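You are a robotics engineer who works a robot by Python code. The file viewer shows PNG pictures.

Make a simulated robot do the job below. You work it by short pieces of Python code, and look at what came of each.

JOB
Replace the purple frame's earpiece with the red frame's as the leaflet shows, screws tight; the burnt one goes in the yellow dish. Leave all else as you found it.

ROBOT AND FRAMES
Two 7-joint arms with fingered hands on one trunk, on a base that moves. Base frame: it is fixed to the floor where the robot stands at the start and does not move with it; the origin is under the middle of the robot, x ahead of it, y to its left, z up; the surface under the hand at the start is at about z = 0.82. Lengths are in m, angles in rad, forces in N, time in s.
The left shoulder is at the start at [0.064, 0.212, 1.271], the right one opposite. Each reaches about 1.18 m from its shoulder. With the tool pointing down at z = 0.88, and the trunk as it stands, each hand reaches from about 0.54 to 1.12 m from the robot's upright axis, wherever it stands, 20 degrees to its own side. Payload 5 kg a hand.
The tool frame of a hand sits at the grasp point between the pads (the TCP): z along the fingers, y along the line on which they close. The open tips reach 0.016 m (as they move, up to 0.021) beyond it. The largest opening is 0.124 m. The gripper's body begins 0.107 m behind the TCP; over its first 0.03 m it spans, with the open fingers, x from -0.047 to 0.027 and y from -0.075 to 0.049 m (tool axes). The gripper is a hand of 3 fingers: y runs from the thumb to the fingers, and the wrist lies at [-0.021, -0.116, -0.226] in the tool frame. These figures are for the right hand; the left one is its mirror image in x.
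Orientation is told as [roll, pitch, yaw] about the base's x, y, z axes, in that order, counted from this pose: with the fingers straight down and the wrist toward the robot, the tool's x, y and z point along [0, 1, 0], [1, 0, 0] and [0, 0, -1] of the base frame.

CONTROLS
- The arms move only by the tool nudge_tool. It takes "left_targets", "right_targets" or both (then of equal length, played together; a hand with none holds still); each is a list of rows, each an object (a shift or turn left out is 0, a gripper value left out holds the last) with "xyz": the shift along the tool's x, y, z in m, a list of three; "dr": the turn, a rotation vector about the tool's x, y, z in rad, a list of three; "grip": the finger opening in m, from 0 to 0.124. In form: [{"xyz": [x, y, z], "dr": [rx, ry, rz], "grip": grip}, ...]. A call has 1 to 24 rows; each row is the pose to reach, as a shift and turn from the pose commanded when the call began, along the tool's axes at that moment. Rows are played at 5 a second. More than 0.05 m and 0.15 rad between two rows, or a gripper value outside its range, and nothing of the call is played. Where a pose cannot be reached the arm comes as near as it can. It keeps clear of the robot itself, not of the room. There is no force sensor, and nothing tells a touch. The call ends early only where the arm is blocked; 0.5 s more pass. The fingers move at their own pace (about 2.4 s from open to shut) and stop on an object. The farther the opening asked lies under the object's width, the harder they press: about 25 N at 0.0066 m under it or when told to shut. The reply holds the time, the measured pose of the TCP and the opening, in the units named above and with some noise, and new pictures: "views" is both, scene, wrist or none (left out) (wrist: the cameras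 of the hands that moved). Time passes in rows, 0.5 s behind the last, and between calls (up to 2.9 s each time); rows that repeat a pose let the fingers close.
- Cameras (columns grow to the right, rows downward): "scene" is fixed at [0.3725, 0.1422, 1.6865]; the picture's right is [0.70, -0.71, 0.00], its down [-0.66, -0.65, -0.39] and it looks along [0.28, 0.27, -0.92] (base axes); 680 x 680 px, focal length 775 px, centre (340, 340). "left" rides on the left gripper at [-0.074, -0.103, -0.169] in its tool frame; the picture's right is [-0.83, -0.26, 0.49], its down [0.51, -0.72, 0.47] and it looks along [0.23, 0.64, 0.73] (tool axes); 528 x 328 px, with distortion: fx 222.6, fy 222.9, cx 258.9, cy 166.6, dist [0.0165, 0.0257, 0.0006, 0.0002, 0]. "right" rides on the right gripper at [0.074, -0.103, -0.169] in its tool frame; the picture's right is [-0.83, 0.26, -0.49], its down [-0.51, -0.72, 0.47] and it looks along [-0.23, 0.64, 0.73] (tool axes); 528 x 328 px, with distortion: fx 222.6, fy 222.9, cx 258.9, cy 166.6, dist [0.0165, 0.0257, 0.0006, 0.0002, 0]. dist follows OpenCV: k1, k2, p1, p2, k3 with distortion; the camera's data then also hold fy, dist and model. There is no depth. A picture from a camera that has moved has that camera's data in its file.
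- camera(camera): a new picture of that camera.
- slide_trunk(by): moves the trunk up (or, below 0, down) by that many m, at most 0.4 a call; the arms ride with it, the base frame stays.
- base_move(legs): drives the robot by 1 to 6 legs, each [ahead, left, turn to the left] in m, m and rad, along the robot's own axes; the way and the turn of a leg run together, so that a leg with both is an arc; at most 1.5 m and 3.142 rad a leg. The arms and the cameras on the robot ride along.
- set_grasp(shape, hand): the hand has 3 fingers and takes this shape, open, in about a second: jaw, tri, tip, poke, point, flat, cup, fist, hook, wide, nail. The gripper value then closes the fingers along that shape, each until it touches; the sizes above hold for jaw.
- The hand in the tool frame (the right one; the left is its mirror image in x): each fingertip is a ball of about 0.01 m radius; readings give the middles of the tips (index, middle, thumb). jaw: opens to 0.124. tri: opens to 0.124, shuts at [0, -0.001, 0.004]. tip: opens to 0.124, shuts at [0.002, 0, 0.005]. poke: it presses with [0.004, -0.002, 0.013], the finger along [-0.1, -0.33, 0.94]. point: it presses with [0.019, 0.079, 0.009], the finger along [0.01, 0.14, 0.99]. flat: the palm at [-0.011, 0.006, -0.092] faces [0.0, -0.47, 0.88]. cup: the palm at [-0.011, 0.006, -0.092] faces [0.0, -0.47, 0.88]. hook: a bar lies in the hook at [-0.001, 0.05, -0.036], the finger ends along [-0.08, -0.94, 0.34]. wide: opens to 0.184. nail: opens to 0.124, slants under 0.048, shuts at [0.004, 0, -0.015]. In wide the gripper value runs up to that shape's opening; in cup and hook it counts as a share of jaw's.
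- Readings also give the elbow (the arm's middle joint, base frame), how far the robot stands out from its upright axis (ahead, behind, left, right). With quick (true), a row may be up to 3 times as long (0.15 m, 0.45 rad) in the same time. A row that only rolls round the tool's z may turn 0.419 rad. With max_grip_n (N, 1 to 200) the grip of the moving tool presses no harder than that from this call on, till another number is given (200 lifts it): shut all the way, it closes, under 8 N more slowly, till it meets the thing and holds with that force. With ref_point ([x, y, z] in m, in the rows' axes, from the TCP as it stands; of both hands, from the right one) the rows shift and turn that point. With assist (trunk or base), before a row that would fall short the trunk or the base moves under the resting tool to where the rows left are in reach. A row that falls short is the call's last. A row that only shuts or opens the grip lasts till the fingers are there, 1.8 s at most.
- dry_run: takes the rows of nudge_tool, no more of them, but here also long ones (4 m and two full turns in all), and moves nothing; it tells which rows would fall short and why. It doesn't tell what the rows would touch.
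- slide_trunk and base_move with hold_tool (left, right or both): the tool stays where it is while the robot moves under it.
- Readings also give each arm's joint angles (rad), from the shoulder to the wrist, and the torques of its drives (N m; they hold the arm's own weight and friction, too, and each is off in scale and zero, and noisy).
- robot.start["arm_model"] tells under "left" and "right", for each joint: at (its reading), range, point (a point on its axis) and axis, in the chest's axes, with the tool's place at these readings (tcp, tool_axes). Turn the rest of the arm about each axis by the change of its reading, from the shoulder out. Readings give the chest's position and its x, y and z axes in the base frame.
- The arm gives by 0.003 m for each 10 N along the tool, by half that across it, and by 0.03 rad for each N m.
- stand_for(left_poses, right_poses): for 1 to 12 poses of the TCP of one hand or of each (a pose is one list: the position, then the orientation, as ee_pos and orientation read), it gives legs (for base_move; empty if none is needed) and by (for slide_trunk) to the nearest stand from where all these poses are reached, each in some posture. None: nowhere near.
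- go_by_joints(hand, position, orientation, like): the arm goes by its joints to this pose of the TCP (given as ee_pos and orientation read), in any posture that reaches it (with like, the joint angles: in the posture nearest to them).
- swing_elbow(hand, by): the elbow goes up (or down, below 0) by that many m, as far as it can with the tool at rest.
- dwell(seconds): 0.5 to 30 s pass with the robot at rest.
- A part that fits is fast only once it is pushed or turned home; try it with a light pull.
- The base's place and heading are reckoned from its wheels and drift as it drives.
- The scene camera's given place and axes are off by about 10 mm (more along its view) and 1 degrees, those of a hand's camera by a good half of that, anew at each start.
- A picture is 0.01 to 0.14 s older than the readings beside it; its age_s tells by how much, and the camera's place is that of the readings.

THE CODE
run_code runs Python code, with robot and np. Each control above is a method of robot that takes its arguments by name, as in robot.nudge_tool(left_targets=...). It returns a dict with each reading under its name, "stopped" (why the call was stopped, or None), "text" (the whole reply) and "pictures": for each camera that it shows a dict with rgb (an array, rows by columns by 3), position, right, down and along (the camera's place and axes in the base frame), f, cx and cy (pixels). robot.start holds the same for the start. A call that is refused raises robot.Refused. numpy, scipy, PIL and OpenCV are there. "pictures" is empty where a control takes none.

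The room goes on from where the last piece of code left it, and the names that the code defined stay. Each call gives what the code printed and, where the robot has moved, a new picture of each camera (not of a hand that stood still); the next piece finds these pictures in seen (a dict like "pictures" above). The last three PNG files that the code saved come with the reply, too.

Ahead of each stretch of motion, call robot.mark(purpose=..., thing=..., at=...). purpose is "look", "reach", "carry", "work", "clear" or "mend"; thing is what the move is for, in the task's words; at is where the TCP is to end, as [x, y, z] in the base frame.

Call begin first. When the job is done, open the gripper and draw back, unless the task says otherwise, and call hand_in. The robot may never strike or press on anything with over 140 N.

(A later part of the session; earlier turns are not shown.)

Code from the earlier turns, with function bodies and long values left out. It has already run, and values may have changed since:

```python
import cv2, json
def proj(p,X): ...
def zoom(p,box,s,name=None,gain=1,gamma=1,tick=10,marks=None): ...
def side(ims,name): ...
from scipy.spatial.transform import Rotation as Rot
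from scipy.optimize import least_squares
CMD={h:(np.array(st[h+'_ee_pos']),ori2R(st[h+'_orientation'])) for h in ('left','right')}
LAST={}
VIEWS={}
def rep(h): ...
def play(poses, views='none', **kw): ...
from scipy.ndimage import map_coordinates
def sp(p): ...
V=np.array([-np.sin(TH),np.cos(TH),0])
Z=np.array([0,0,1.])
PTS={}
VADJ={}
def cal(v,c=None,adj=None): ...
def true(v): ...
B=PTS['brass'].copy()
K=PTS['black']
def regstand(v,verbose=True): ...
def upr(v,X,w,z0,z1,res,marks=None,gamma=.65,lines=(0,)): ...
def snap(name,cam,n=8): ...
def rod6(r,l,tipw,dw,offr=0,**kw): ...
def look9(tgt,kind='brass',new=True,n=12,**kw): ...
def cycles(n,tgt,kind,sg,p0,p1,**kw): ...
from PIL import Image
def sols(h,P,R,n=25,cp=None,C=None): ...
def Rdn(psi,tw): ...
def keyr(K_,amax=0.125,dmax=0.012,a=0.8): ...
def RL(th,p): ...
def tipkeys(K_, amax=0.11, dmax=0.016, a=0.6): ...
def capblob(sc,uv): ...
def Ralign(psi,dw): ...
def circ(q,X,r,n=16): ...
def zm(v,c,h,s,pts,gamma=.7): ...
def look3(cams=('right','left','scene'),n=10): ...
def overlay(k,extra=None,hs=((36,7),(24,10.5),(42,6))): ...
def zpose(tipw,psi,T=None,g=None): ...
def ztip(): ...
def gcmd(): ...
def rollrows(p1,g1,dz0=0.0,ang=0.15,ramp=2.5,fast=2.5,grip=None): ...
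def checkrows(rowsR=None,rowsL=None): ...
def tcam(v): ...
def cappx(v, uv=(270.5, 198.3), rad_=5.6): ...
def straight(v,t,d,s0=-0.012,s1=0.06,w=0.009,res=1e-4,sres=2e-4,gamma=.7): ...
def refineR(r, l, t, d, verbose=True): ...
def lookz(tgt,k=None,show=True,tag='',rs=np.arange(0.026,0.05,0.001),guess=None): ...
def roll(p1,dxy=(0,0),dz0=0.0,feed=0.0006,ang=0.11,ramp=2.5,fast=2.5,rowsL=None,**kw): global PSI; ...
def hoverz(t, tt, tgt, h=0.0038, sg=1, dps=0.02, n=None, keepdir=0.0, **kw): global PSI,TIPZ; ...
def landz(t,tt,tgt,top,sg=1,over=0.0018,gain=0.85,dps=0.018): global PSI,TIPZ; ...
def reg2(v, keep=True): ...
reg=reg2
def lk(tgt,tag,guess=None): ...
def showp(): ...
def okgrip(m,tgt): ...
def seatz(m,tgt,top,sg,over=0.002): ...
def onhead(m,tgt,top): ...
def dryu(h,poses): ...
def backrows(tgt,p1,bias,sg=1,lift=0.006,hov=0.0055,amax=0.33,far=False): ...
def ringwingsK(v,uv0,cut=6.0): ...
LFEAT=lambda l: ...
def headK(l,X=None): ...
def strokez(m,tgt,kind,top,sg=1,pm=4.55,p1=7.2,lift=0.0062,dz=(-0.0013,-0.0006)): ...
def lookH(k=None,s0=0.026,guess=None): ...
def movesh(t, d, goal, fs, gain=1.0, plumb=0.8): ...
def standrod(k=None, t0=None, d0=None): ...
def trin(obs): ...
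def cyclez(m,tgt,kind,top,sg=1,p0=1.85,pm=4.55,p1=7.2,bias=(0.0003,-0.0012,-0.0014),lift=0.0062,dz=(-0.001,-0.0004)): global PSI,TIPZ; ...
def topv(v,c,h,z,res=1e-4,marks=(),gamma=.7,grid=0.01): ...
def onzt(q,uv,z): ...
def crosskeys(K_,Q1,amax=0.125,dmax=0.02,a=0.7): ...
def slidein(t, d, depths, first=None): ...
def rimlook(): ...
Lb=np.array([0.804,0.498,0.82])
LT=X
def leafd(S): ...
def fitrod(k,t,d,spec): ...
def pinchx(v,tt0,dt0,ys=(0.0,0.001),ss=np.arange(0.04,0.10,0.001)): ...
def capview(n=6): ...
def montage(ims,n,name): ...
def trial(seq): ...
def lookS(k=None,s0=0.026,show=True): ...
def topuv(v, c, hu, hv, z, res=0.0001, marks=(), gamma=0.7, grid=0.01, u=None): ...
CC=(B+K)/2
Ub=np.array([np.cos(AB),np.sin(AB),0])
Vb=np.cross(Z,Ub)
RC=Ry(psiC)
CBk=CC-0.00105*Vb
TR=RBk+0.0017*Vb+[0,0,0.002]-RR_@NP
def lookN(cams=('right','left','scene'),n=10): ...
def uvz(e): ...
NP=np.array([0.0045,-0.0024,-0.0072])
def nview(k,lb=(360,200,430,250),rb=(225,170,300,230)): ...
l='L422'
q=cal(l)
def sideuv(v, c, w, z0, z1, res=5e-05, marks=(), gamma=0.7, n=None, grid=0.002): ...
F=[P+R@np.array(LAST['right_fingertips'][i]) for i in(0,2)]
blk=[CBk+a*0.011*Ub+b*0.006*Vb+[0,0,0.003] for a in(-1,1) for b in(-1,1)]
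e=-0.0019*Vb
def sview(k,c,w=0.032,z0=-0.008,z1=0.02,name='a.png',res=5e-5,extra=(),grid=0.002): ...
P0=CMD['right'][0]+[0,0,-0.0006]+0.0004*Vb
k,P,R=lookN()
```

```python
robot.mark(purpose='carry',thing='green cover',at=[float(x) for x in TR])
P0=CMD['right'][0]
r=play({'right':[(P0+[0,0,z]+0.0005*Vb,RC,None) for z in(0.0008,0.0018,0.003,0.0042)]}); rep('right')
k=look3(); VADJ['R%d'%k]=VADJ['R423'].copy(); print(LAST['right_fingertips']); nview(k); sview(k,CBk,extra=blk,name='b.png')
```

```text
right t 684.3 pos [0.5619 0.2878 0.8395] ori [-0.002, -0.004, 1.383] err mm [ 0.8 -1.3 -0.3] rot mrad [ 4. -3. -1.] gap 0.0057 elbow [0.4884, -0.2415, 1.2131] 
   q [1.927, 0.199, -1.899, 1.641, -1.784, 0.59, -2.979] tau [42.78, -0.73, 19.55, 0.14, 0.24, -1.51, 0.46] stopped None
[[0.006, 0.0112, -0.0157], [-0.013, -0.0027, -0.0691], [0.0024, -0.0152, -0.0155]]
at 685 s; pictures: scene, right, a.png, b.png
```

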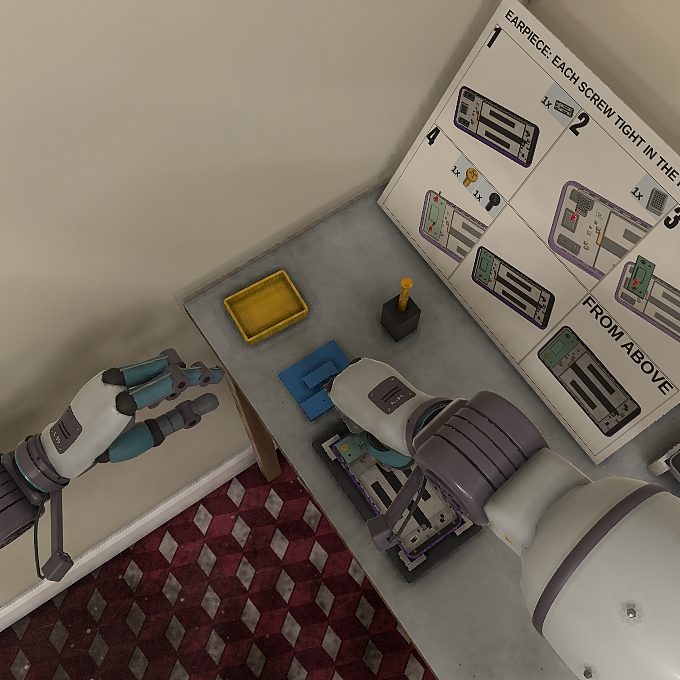

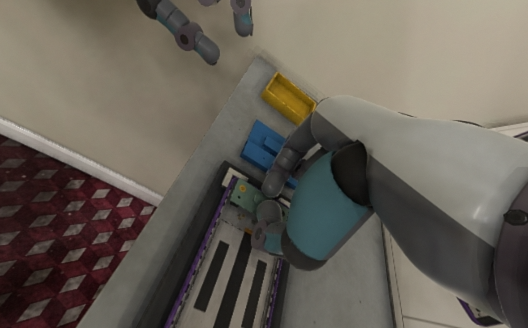

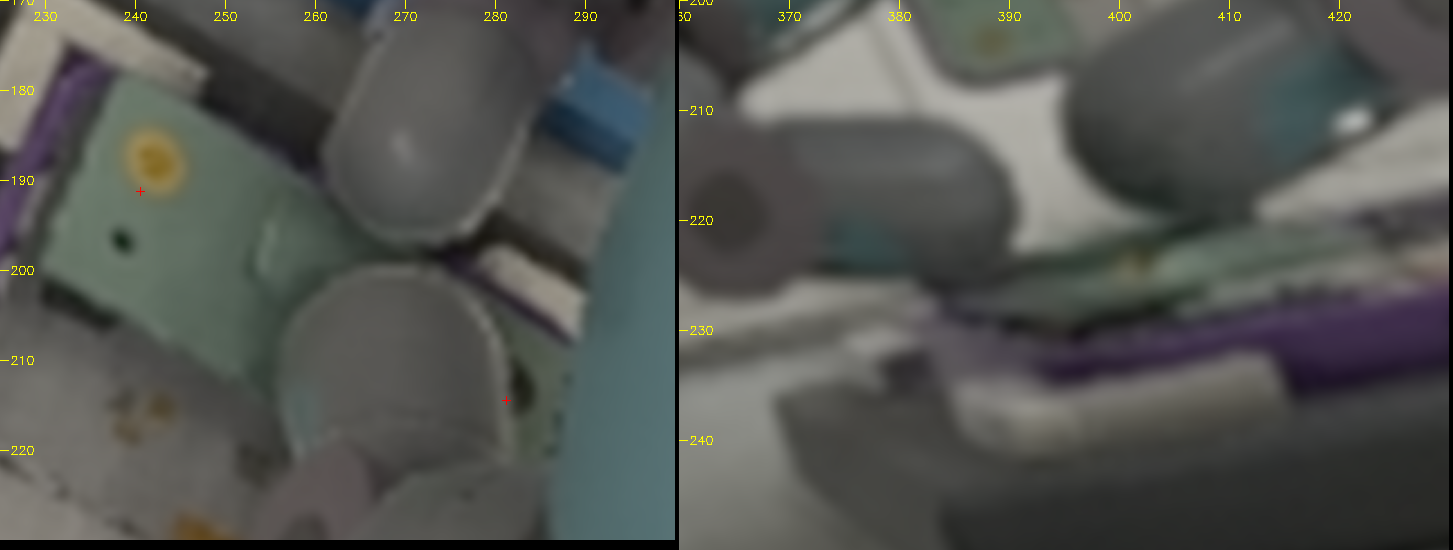

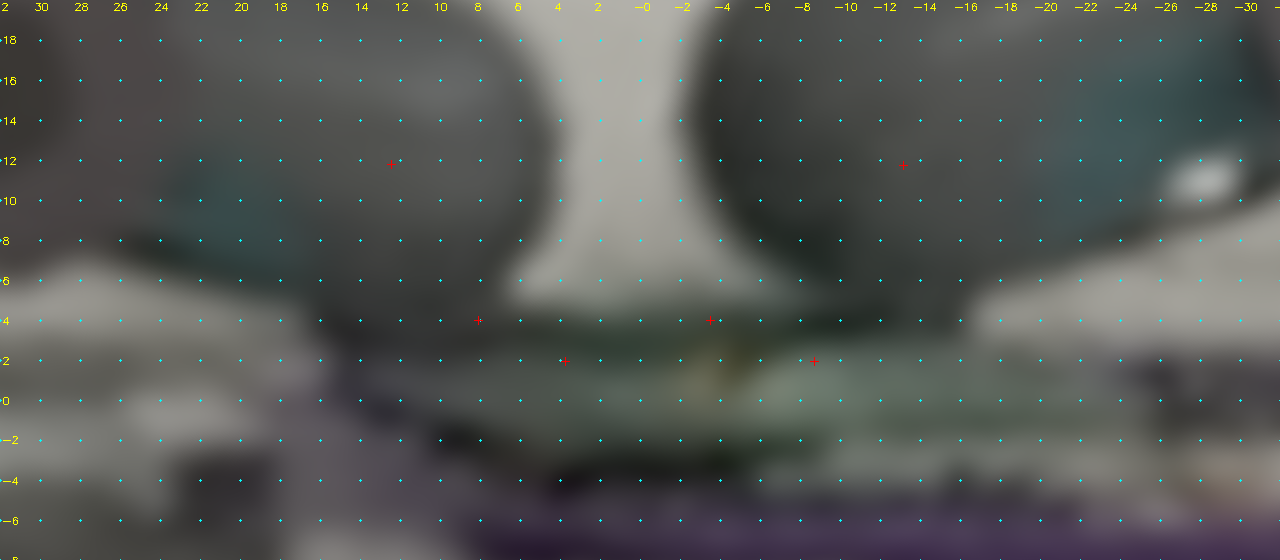

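```python
P0=CMD['right'][0]
r=play({'right':[(P0+[0,0,z],RC,None) for z in(0.002,0.005,0.009,0.0125,0.014)]}); rep('right')
k=look3(n=14); VADJ['R%d'%k]=VADJ['R423'].copy(); print(LAST['right_fingertips']); nview(k,lb=(360,190,430,245)); sview(k,CBk,z0=-0.008,z1=0.028,extra=blk,name='b.png')
```

```text
right t 686.1 pos [0.5626 0.2876 0.8536] ori [-0.002, -0.004, 1.383] err mm [ 1.5 -1.5 -0.2] rot mrad [ 4. -3. -1.] gap 0.0047 elbow [0.4881, -0.2421, 1.222] 
   q [1.944, 0.204, -1.888, 1.653, -1.768, 0.604, -2.981] tau [42.78, -0.24, 19.08, 0.67, 0.11, -1.11, 0.36] stopped None
[[0.0062, 0.0117, -0.0144], [-0.0133, -0.0017, -0.0708], [0.0024, -0.0152, -0.0155]]
at 686 s; pictures: scene, right, a.png, b.png
```

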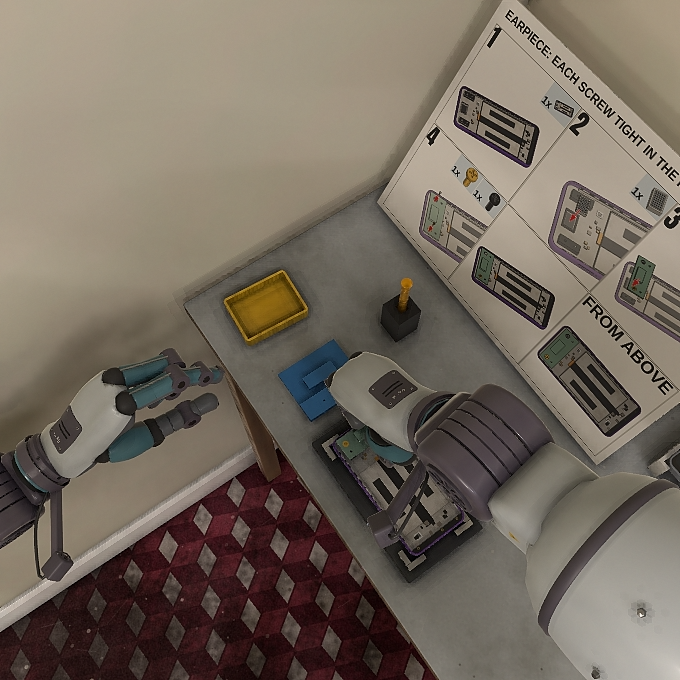

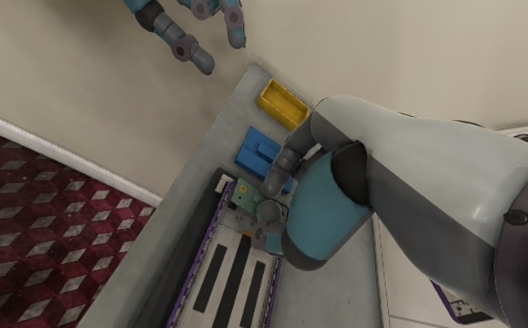

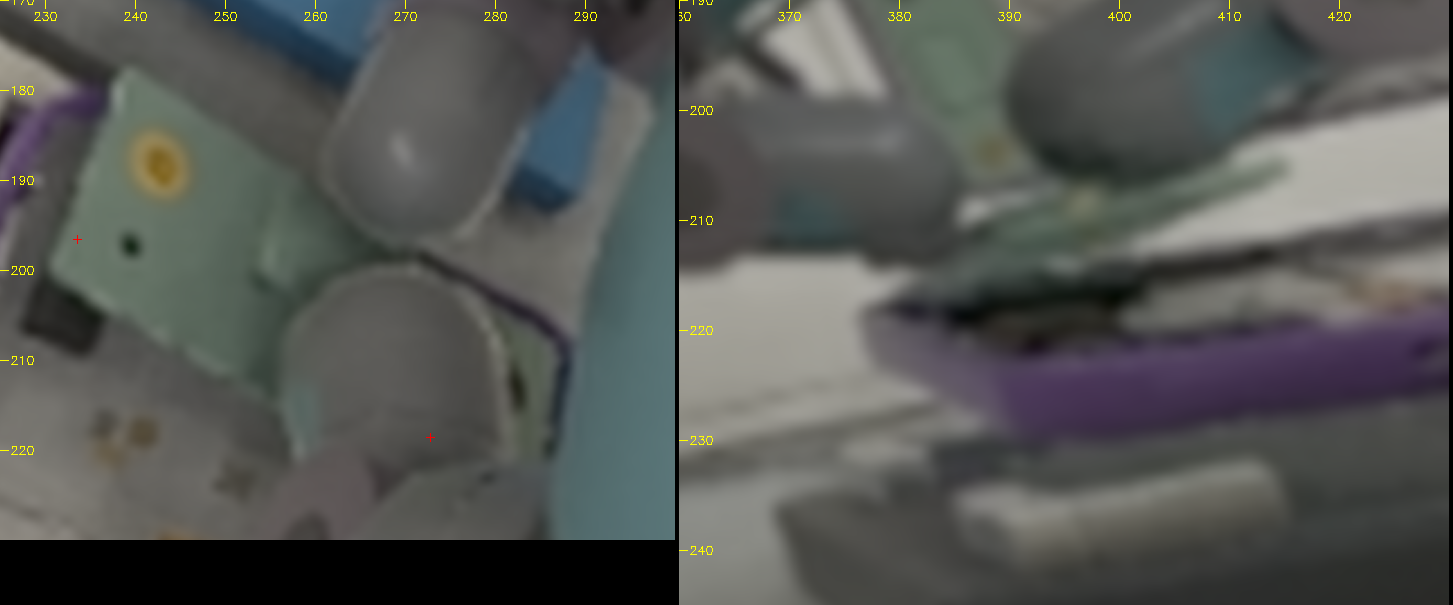

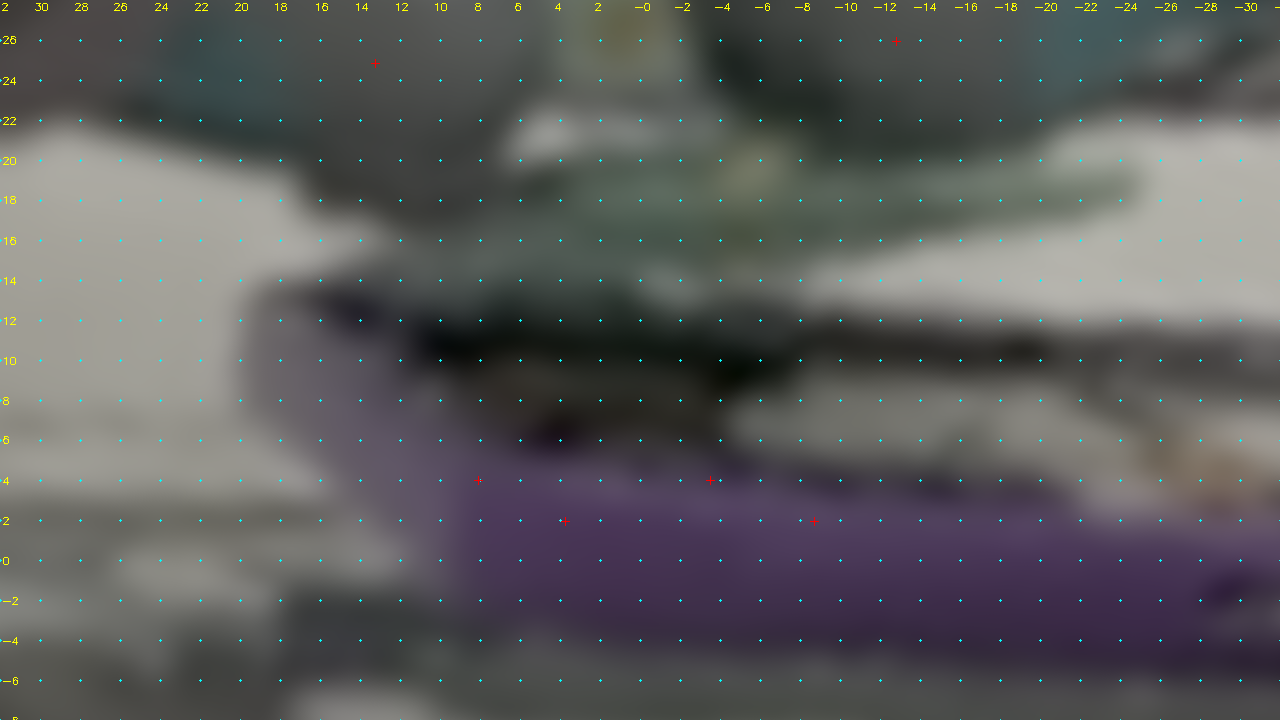

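```python
side([zoom(VIEWS['S420'],(305,395,490,590),4,gamma=.7,tick=20),zoom(VIEWS['S%d'%k],(305,395,490,590),4,gamma=.7,tick=20)],'a.png')
side([zoom(VIEWS['L420'],(360,170,528,270),4.5,gamma=.6,tick=20),zoom(VIEWS['L%d'%k],(360,170,528,270),4.5,gamma=.6,tick=20)],'b.png')
side([zoom(VIEWS['R420'],(140,160,300,328),4.5,gamma=.6,tick=20),zoom(VIEWS['R%d'%k],(140,160,300,328),4.5,gamma=.6,tick=20)],'c.png')
```

```text
at 686 s; pictures: a.png, b.png, c.png
```

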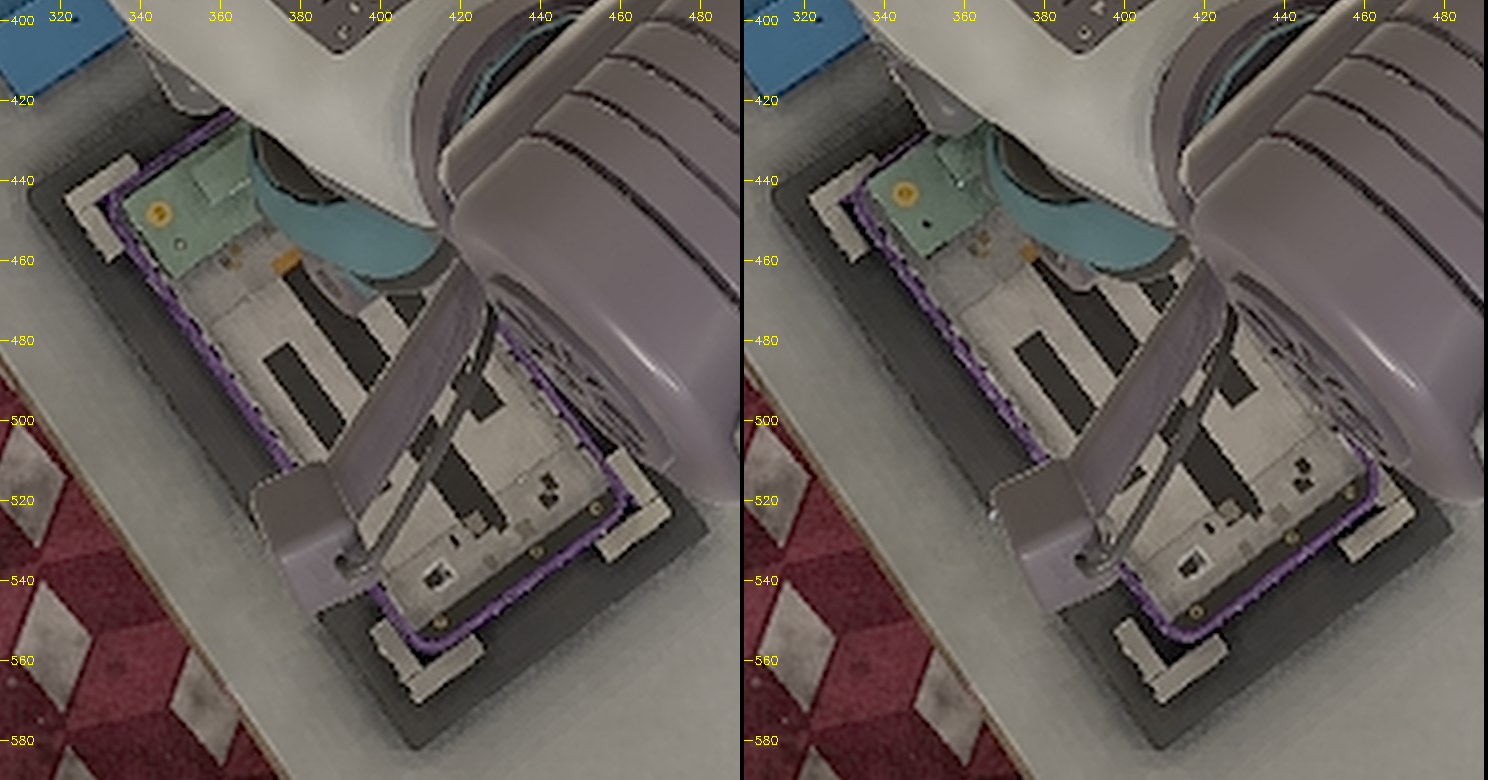

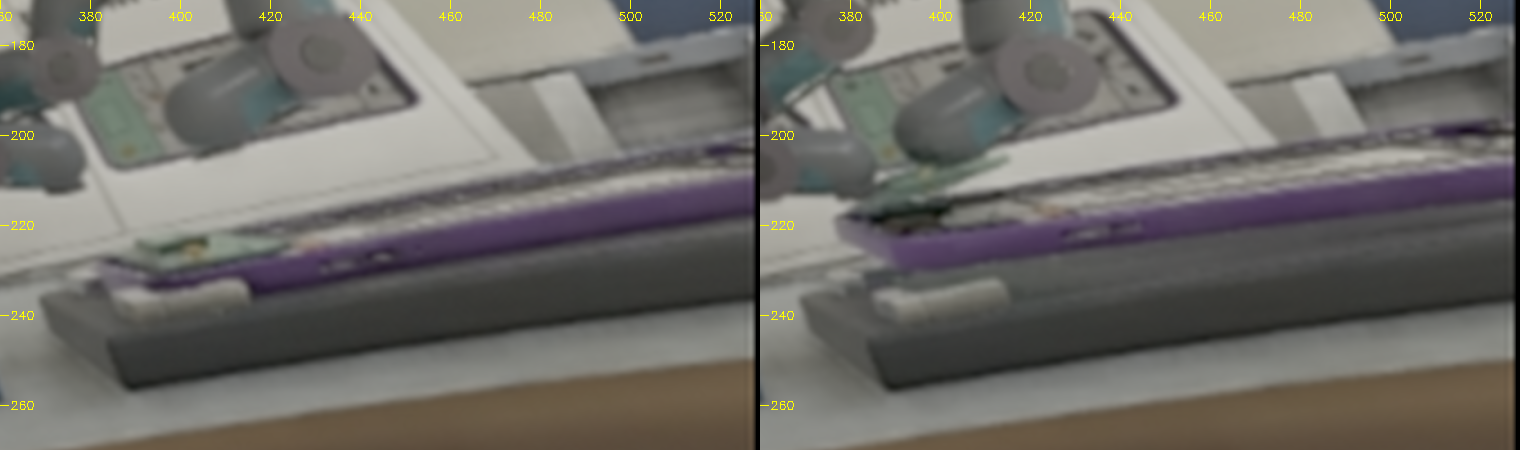

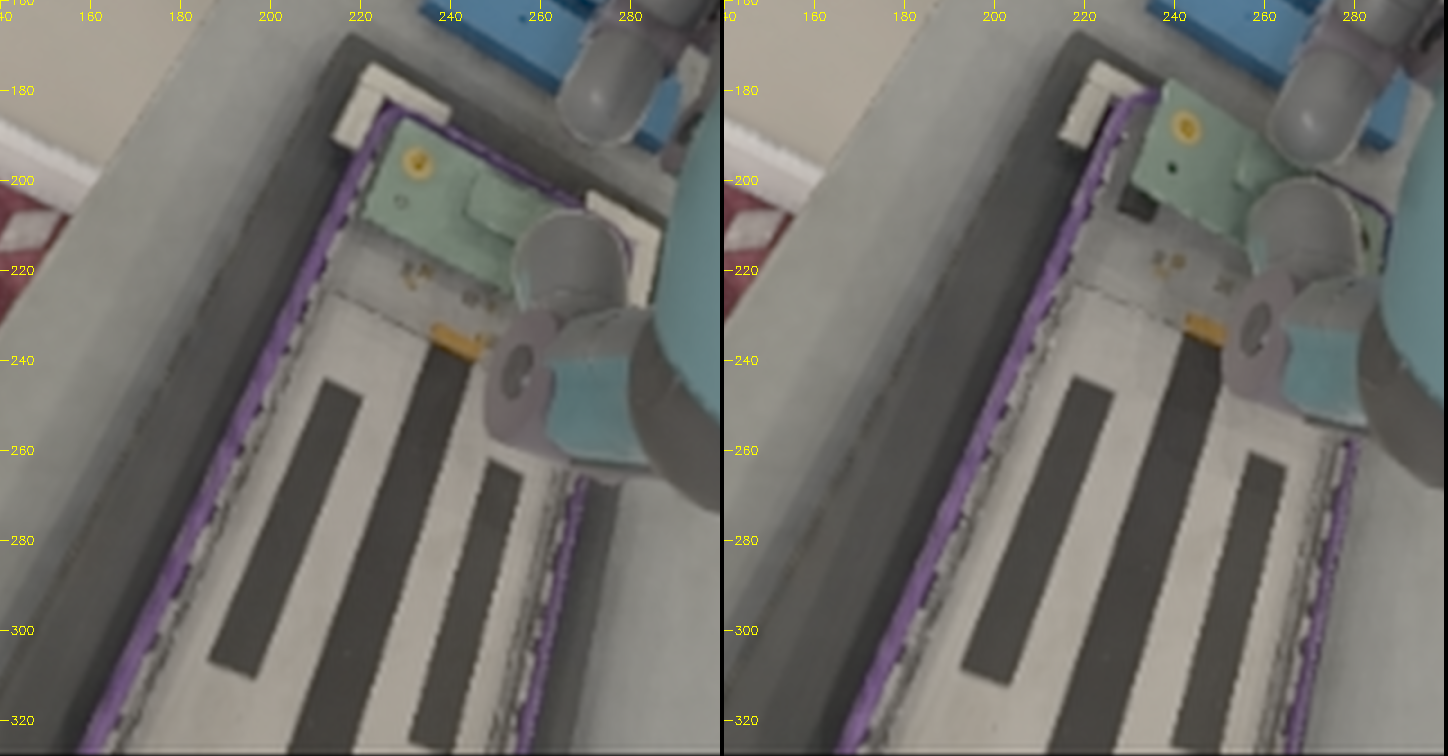

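```python
FC=CC-0.0635*Vb   # about the frame's middle
side([topuv('S418',FC,0.05,0.095,0.8385,1.3e-4,u=Ub)],'a.png')
side([topuv('R390',FC,0.05,0.095,0.8385,1.3e-4,u=Ub)],'b.png')
Image.fromarray(sideuv('L422',FC-0.036*Ub,0.1,-0.025,0.02,res=1.3e-4,grid=0.005)).save('c.png')
```

```text
at 686 s; pictures: a.png, b.png, c.png
```

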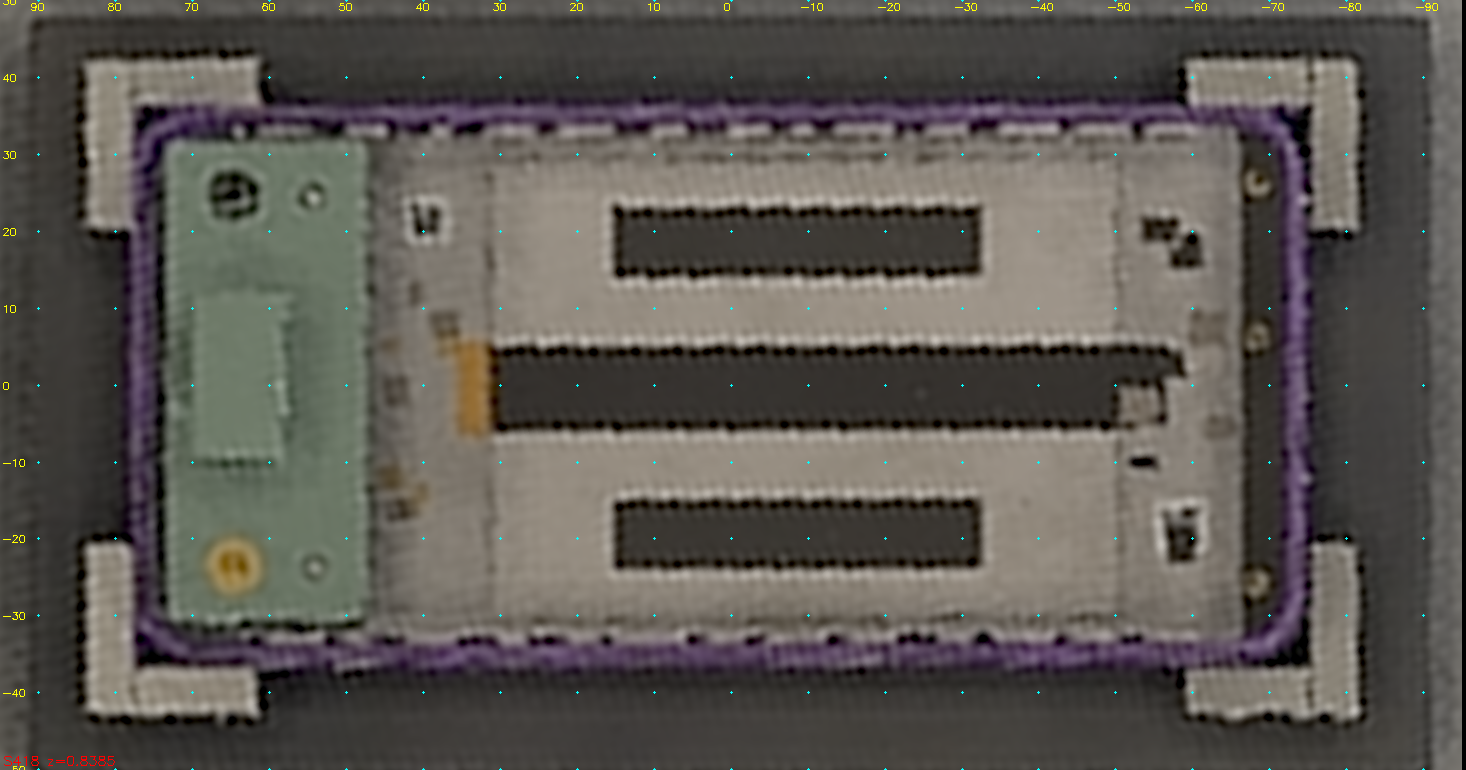

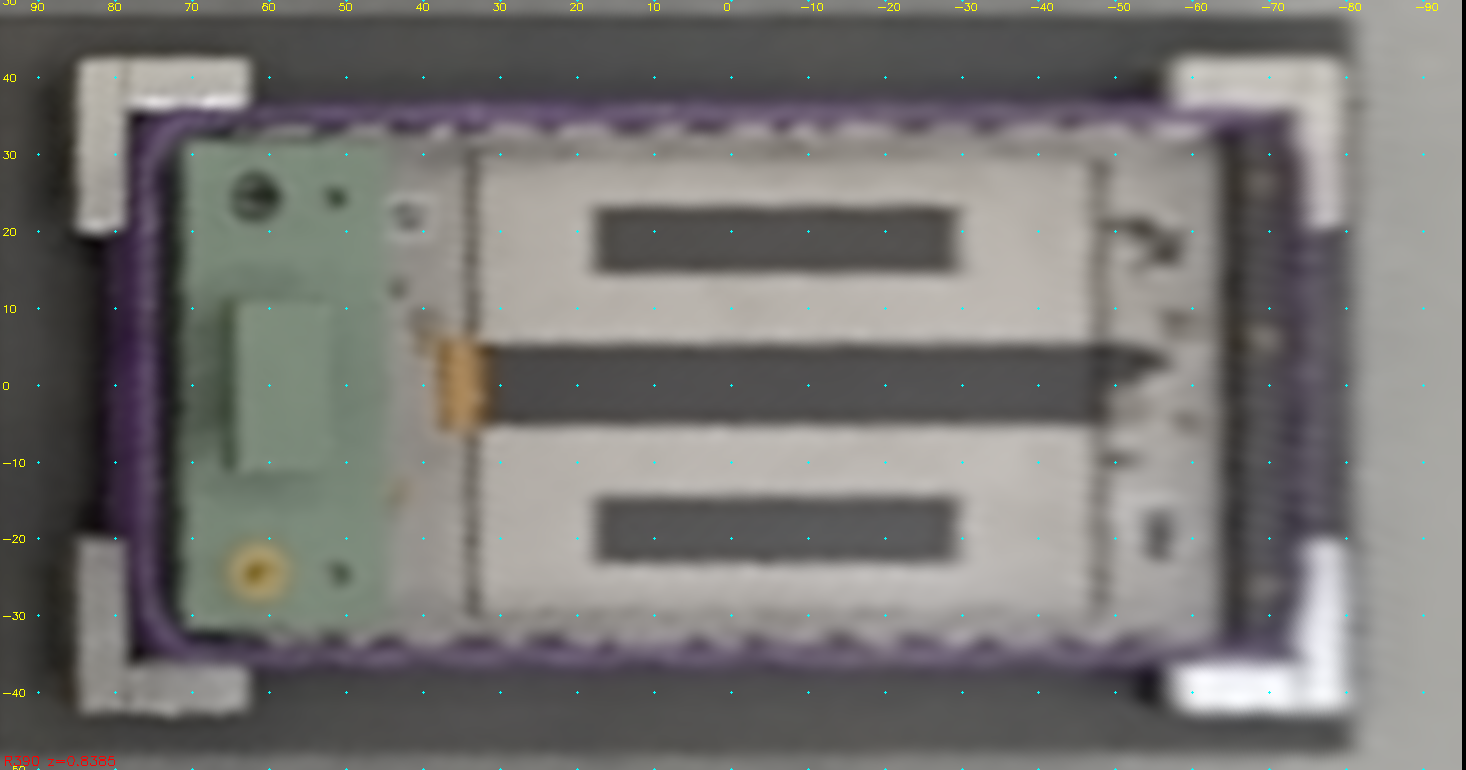

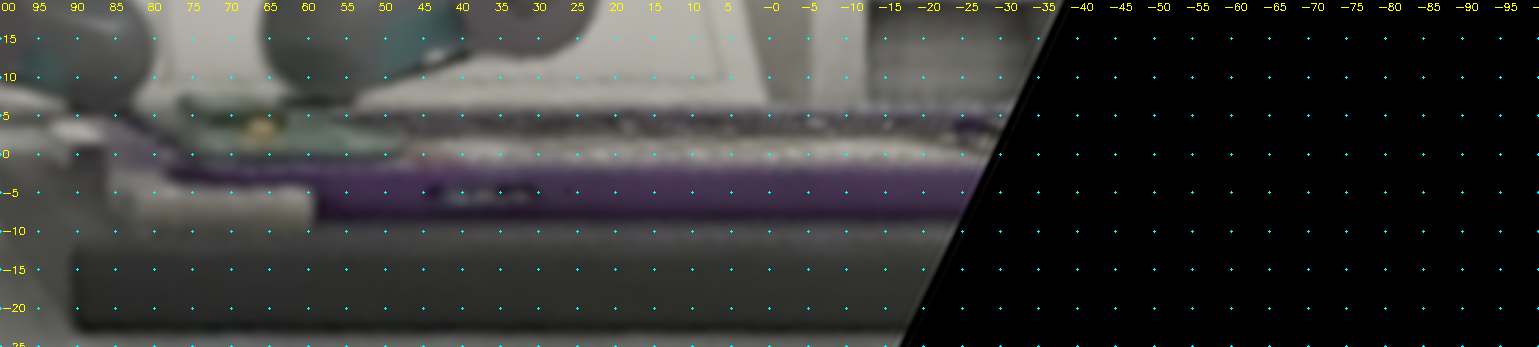

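```python
from scipy.ndimage import gaussian_filter
FC=np.r_[FC[:2],0.8355]; FA=np.array([Ub,Vb,Z])
def gray(v,s=0.6): return gaussian_filter(np.log(VIEWS[v]['fl'].mean(2)+10),s)
def samp(G,uv): return map_coordinates(G,[uv[...,1],uv[...,0]],order=1,mode='nearest')
def patch(u,v,h=0.005,n=21,z=0.0): a=np.linspace(-h,h,n); return (FC+(u+a)[:,None,None]*Ub+(v+a)[None,:,None]*Vb+z*Z).reshape(-1,3)
def match(v0,v1,X,sh0=(0,0),rng=9):
    G0,G1=gray(v0),gray(v1); t=samp(G0,proj(cal(v0),X)); t=(t-t.mean())/t.std(); uv=proj(cal(v1),X)+sh0
    def sc(s): a=samp(G1,uv+s); return ((a-a.mean())/(a.std()+1e-6)*t).mean()
    g=np.arange(-rng,rng+.1,0.75); S=np.array([[sc(np.array([a,b])) for b in g] for a in g]); i,j=np.unravel_index(S.argmax(),S.shape)
    from scipy.optimize import minimize
    o=minimize(lambda s:-sc(s),[g[i],g[j]],method='Nelder-Mead',options=dict(xatol=0.01,initial_simplex=np.array([[g[i],g[j]],[g[i]+.4,g[j]],[g[i],g[j]+.4]]))); return proj(cal(v1),X.mean(0))+sh0+o.x,-o.fun,o.x
FP=[(-0.019,0.0148,0),(-0.019,-0.0325,0),(0.019,0.0148,0),(0.019,-0.0325,0),(-0.001,0.032,0),(-0.0145,0.0415,0),(-0.0195,-0.059,0),(0.019,-0.057,0),(-0.002,-0.054,0),(-0.026,-0.0688,0.003),(0.0063,-0.0688,0.003),(0.026,-0.0688,0.003)]
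def framepose(k,cams='SR',ref={'S':'S418','R':'R420'},thr=0.85,verbose=True):
    obs=[]
    for c in cams:
        v='%s%d'%(c,k)
        for u_,v_,z_ in FP:
            X=patch(u_,v_,0.0065 if z_==0 else 0.004,z=z_); p=proj(cal(v),X.mean(0)); p0=proj(cal(ref[c]),X.mean(0))
            if c=='R' and not(8<p[1]<316 and 8<p0[1]<316): continue
            uv,s,sh=match(ref[c],v,X)
            if s>thr: obs.append((v,X.mean(0),uv,s,sh))
    def T(x,X): return FC+(X-FC)@Rot.from_rotvec(x[3:]@FA).as_matrix().T+x[:3]@FA
    s=least_squares(lambda x:np.r_[np.concatenate([proj(cal(v),T(x,X))-uv for v,X,uv,_,_ in obs])/0.15,x/np.array([.02]*3+[.2]*3)],np.zeros(6),x_scale=[1e-3]*3+[1e-2]*3,loss='soft_l1')
    if verbose:
        for i,o in enumerate(obs): print(o[0],uvz(o[1]-FC),'%.2f'%o[3],np.round(o[4],1),np.round(s.fun[2*i:2*i+2]*0.15,2))
    print('shift',np.round(s.x[:3]*1e3,1),'rot(U,V,z)',np.round(s.x[3:],3))
    for nm,a,b in(('near-top',-1,1),('far-top',1,1),('near-bottom',-1,-1),('far-bottom',1,-1)):
        X=FC+a*0.036*Ub+(0.001+b*0.075)*Vb+[0,0,-0.0028]; print('  ',nm,uvz(T(s.x,X)-X))
    return s.x
sv_=dict(PTS); [PTS.pop(n_) for n_ in('brass','black','pinb','pink','strB')]
try: reg('R426')
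except Exception as e: print(e)
VADJ['S426']=np.zeros(6); x=framepose(426)
```

```text
input and output rank must be > 0
S426 [-19.   14.8   0. ] 0.99 [ 1.7 -2.8] [-0.12 -0.  ]
S426 [ 19.  -32.5   0. ] 0.99 [ 2.3 -3.8] [ 0.21 -0.32]
S426 [-14.5  41.5   0. ] 0.93 [ 0.9 -2.8] [ 0.26 -0.09]
S426 [-19.5 -59.    0. ] 0.98 [ 2.8 -3. ] [-0.24  0.1 ]
S426 [ 19. -57.   0.] 0.98 [ 2.6 -3.9] [ 0.34 -0.09]
S426 [ -2. -54.   0.] 0.99 [ 2.6 -3.2] [-0.02 -0.14]
S426 [-26.  -68.8   3. ] 0.97 [ 3.  -2.6] [-0.62  0.01]
S426 [  6.3 -68.8   3. ] 0.98 [ 2.7 -3.4] [-0.02 -0.06]
S426 [ 26.  -68.8   3. ] 0.97 [ 2.7 -4. ] [ 0.23 -0.09]
R426 [-19.   14.8   0. ] 1.00 [ 6.6 -1.3] [-0.96 -0.16]
R426 [-19.  -32.5   0. ] 1.00 [7.2 0.5] [-0.47  0.18]
R426 [19.  14.8  0. ] 0.93 [ 9.  -2.4] [0.   0.14]
R426 [-1. 32.  0.] 0.97 [ 7.1 -2.6] [-0.48  0.1 ]
R426 [-14.5  41.5   0. ] 0.86 [-3.  8.] [  8.44 -10.25]
shift [ 1.7  0.4 11.6] rot(U,V,z) [-0.016 -0.125  0.01 ]
   near-top [ 1.66 -0.06  5.9 ]
   far-top [ 1.1   0.7  14.84]
   near-bottom [ 2.93 -0.03  8.41]
   far-bottom [ 2.37  0.72 17.35]
at 686 s; pictures: none, as the robot has not moved
```

```python
VADJ['R426']=VADJ['R423'].copy(); VADJ['L426']=VADJ['L422'].copy(); regstand('L426')
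c1=np.r_[(FC-0.036*Ub+0.025*Vb)[:2],0.8327]; c2=np.r_[(FC+0.036*Ub+0.01*Vb)[:2],0.8327]
montage([sideuv(l_,c1,0.065,-0.004,0.028,res=9e-5,grid=0.005) for l_ in('L422','L426')],1,'a.png')
montage([sideuv(l_,c2,0.08,-0.0,0.032,res=1.1e-4,grid=0.005) for l_ in('L422','L426')],1,'b.png')
montage([topuv('S426',FC,0.05,0.095,0.8385,1.3e-4,u=Ub)],1,'c.png')
```

```text
L426 43 rms 0.37 [ 0.   0.6  0.7  0.1 -0.1  0.2]
at 686 s; pictures: a.png, b.png, c.png
```

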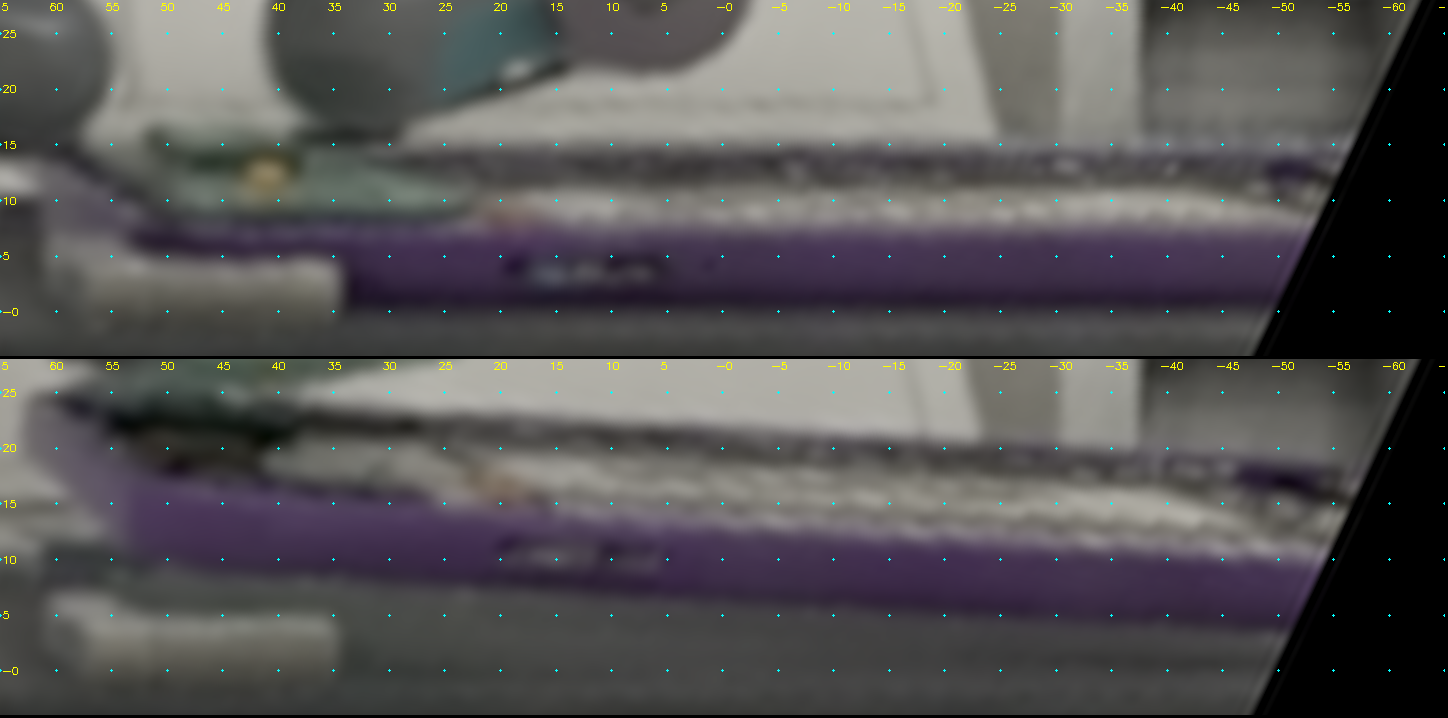

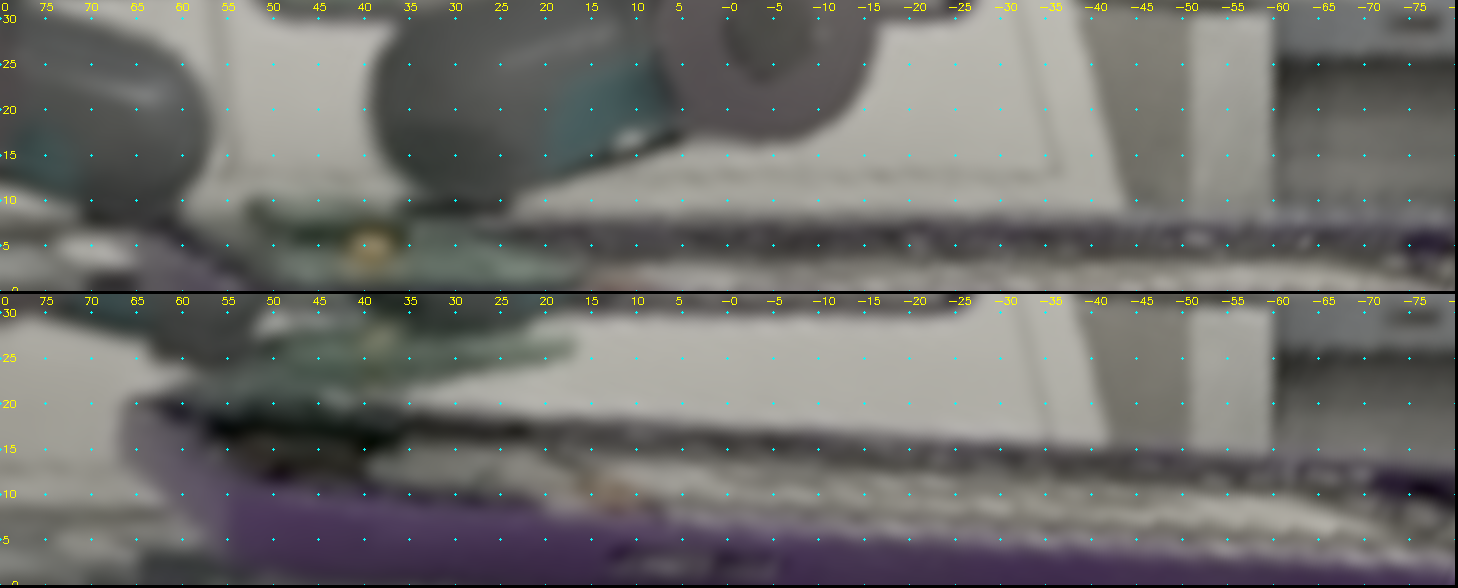

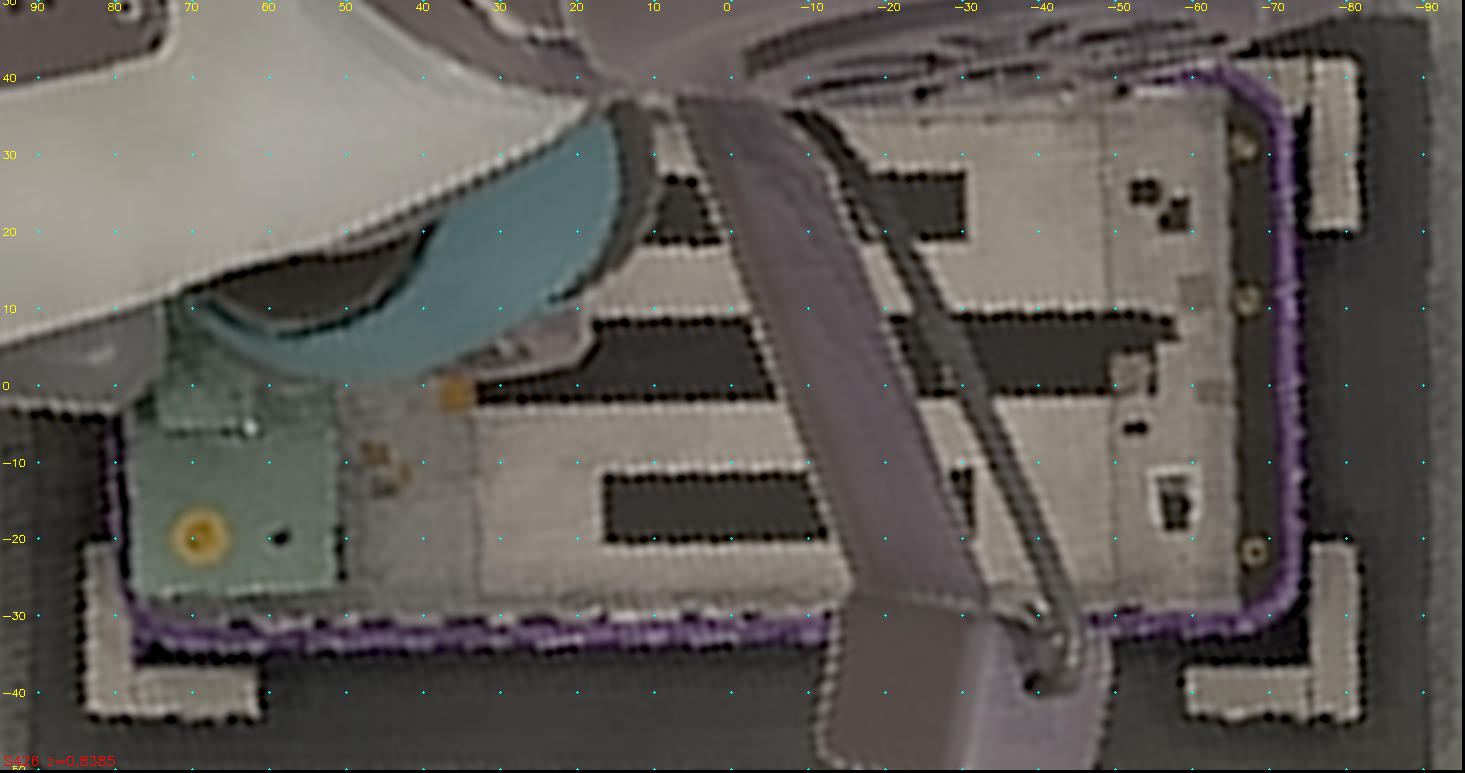

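```python
ks=[k for k in range(311,350) if 'L%d'%k in VIEWS and 'L%d'%k in VADJ]
ims=[]
for k in ks:
    l='L%d'%k
    try:
        im=upr(l,B,0.004,-0.002,0.005,4.4e-5,None,lines=(0,)); im[:14]=0; lg=VIEWS[l]['log']; cv2.putText(im,'%d t%.0f y%.2f'%(k,lg['t'],lg['right_orientation'][2]),(2,11),0,.4,(255,255,0),1); ims.append(im)
    except Exception as e: print(k,e)
montage(ims,8,'a.png')
```

```text
at 686 s; pictures: a.png
```

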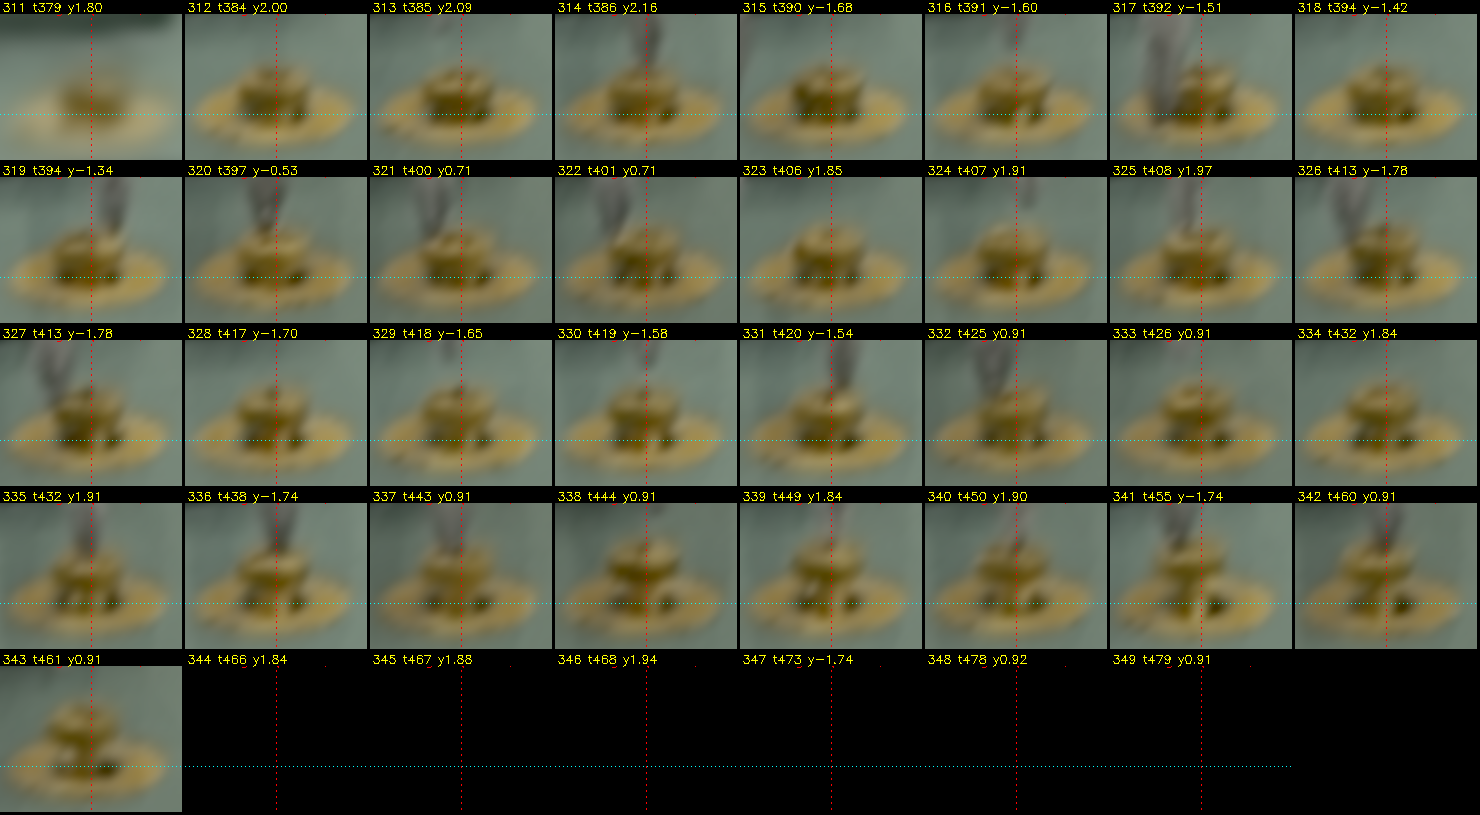

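```python
snap('L426b','left',30); VADJ['L426b']=VADJ['L426'].copy(); snap('R426b','right',30); VADJ['R426b']=VADJ['R426'].copy(); snap('S426b','scene',30); VADJ['S426b']=np.zeros(6)
for v in('L426','R426'):
    for key in('position','right','down','along','tcp'): VIEWS[v+'b'][key]=VIEWS[v][key]
side([zoom(VIEWS['L426b'],(370,195,425,235),14,gamma=.5,tick=5),zoom(VIEWS['R426b'],(222,170,296,230),10,gamma=.6,tick=5)],'a.png')
# leaflet, rectified
eu=(LT-Lb); eu-=V*(eu@V); eu/=np.linalg.norm(eu)
def leaf(v,a0,a1,b0,b1,res):
    a=np.arange(a1,a0,-res); b=np.arange(b0,b1,res); uv=proj(cal(v),Lb+a[:,None,None]*eu-b[None,:,None]*V).astype(np.float32); return (np.clip(cv2.remap(VIEWS[v]['fl'].astype(np.float32),uv[...,0],uv[...,1],cv2.INTER_LANCZOS4)/255,0,1)**.7*255).astype(np.uint8)
Image.fromarray(leaf('S426b',0.0,0.30,-0.005,0.43,3e-4)).save('b.png')
Image.fromarray(leaf('R408',0.0,0.16,0.0,0.43,3e-4)).save('c.png')
```

```text
at 686 s; pictures: a.png, b.png, c.png
```

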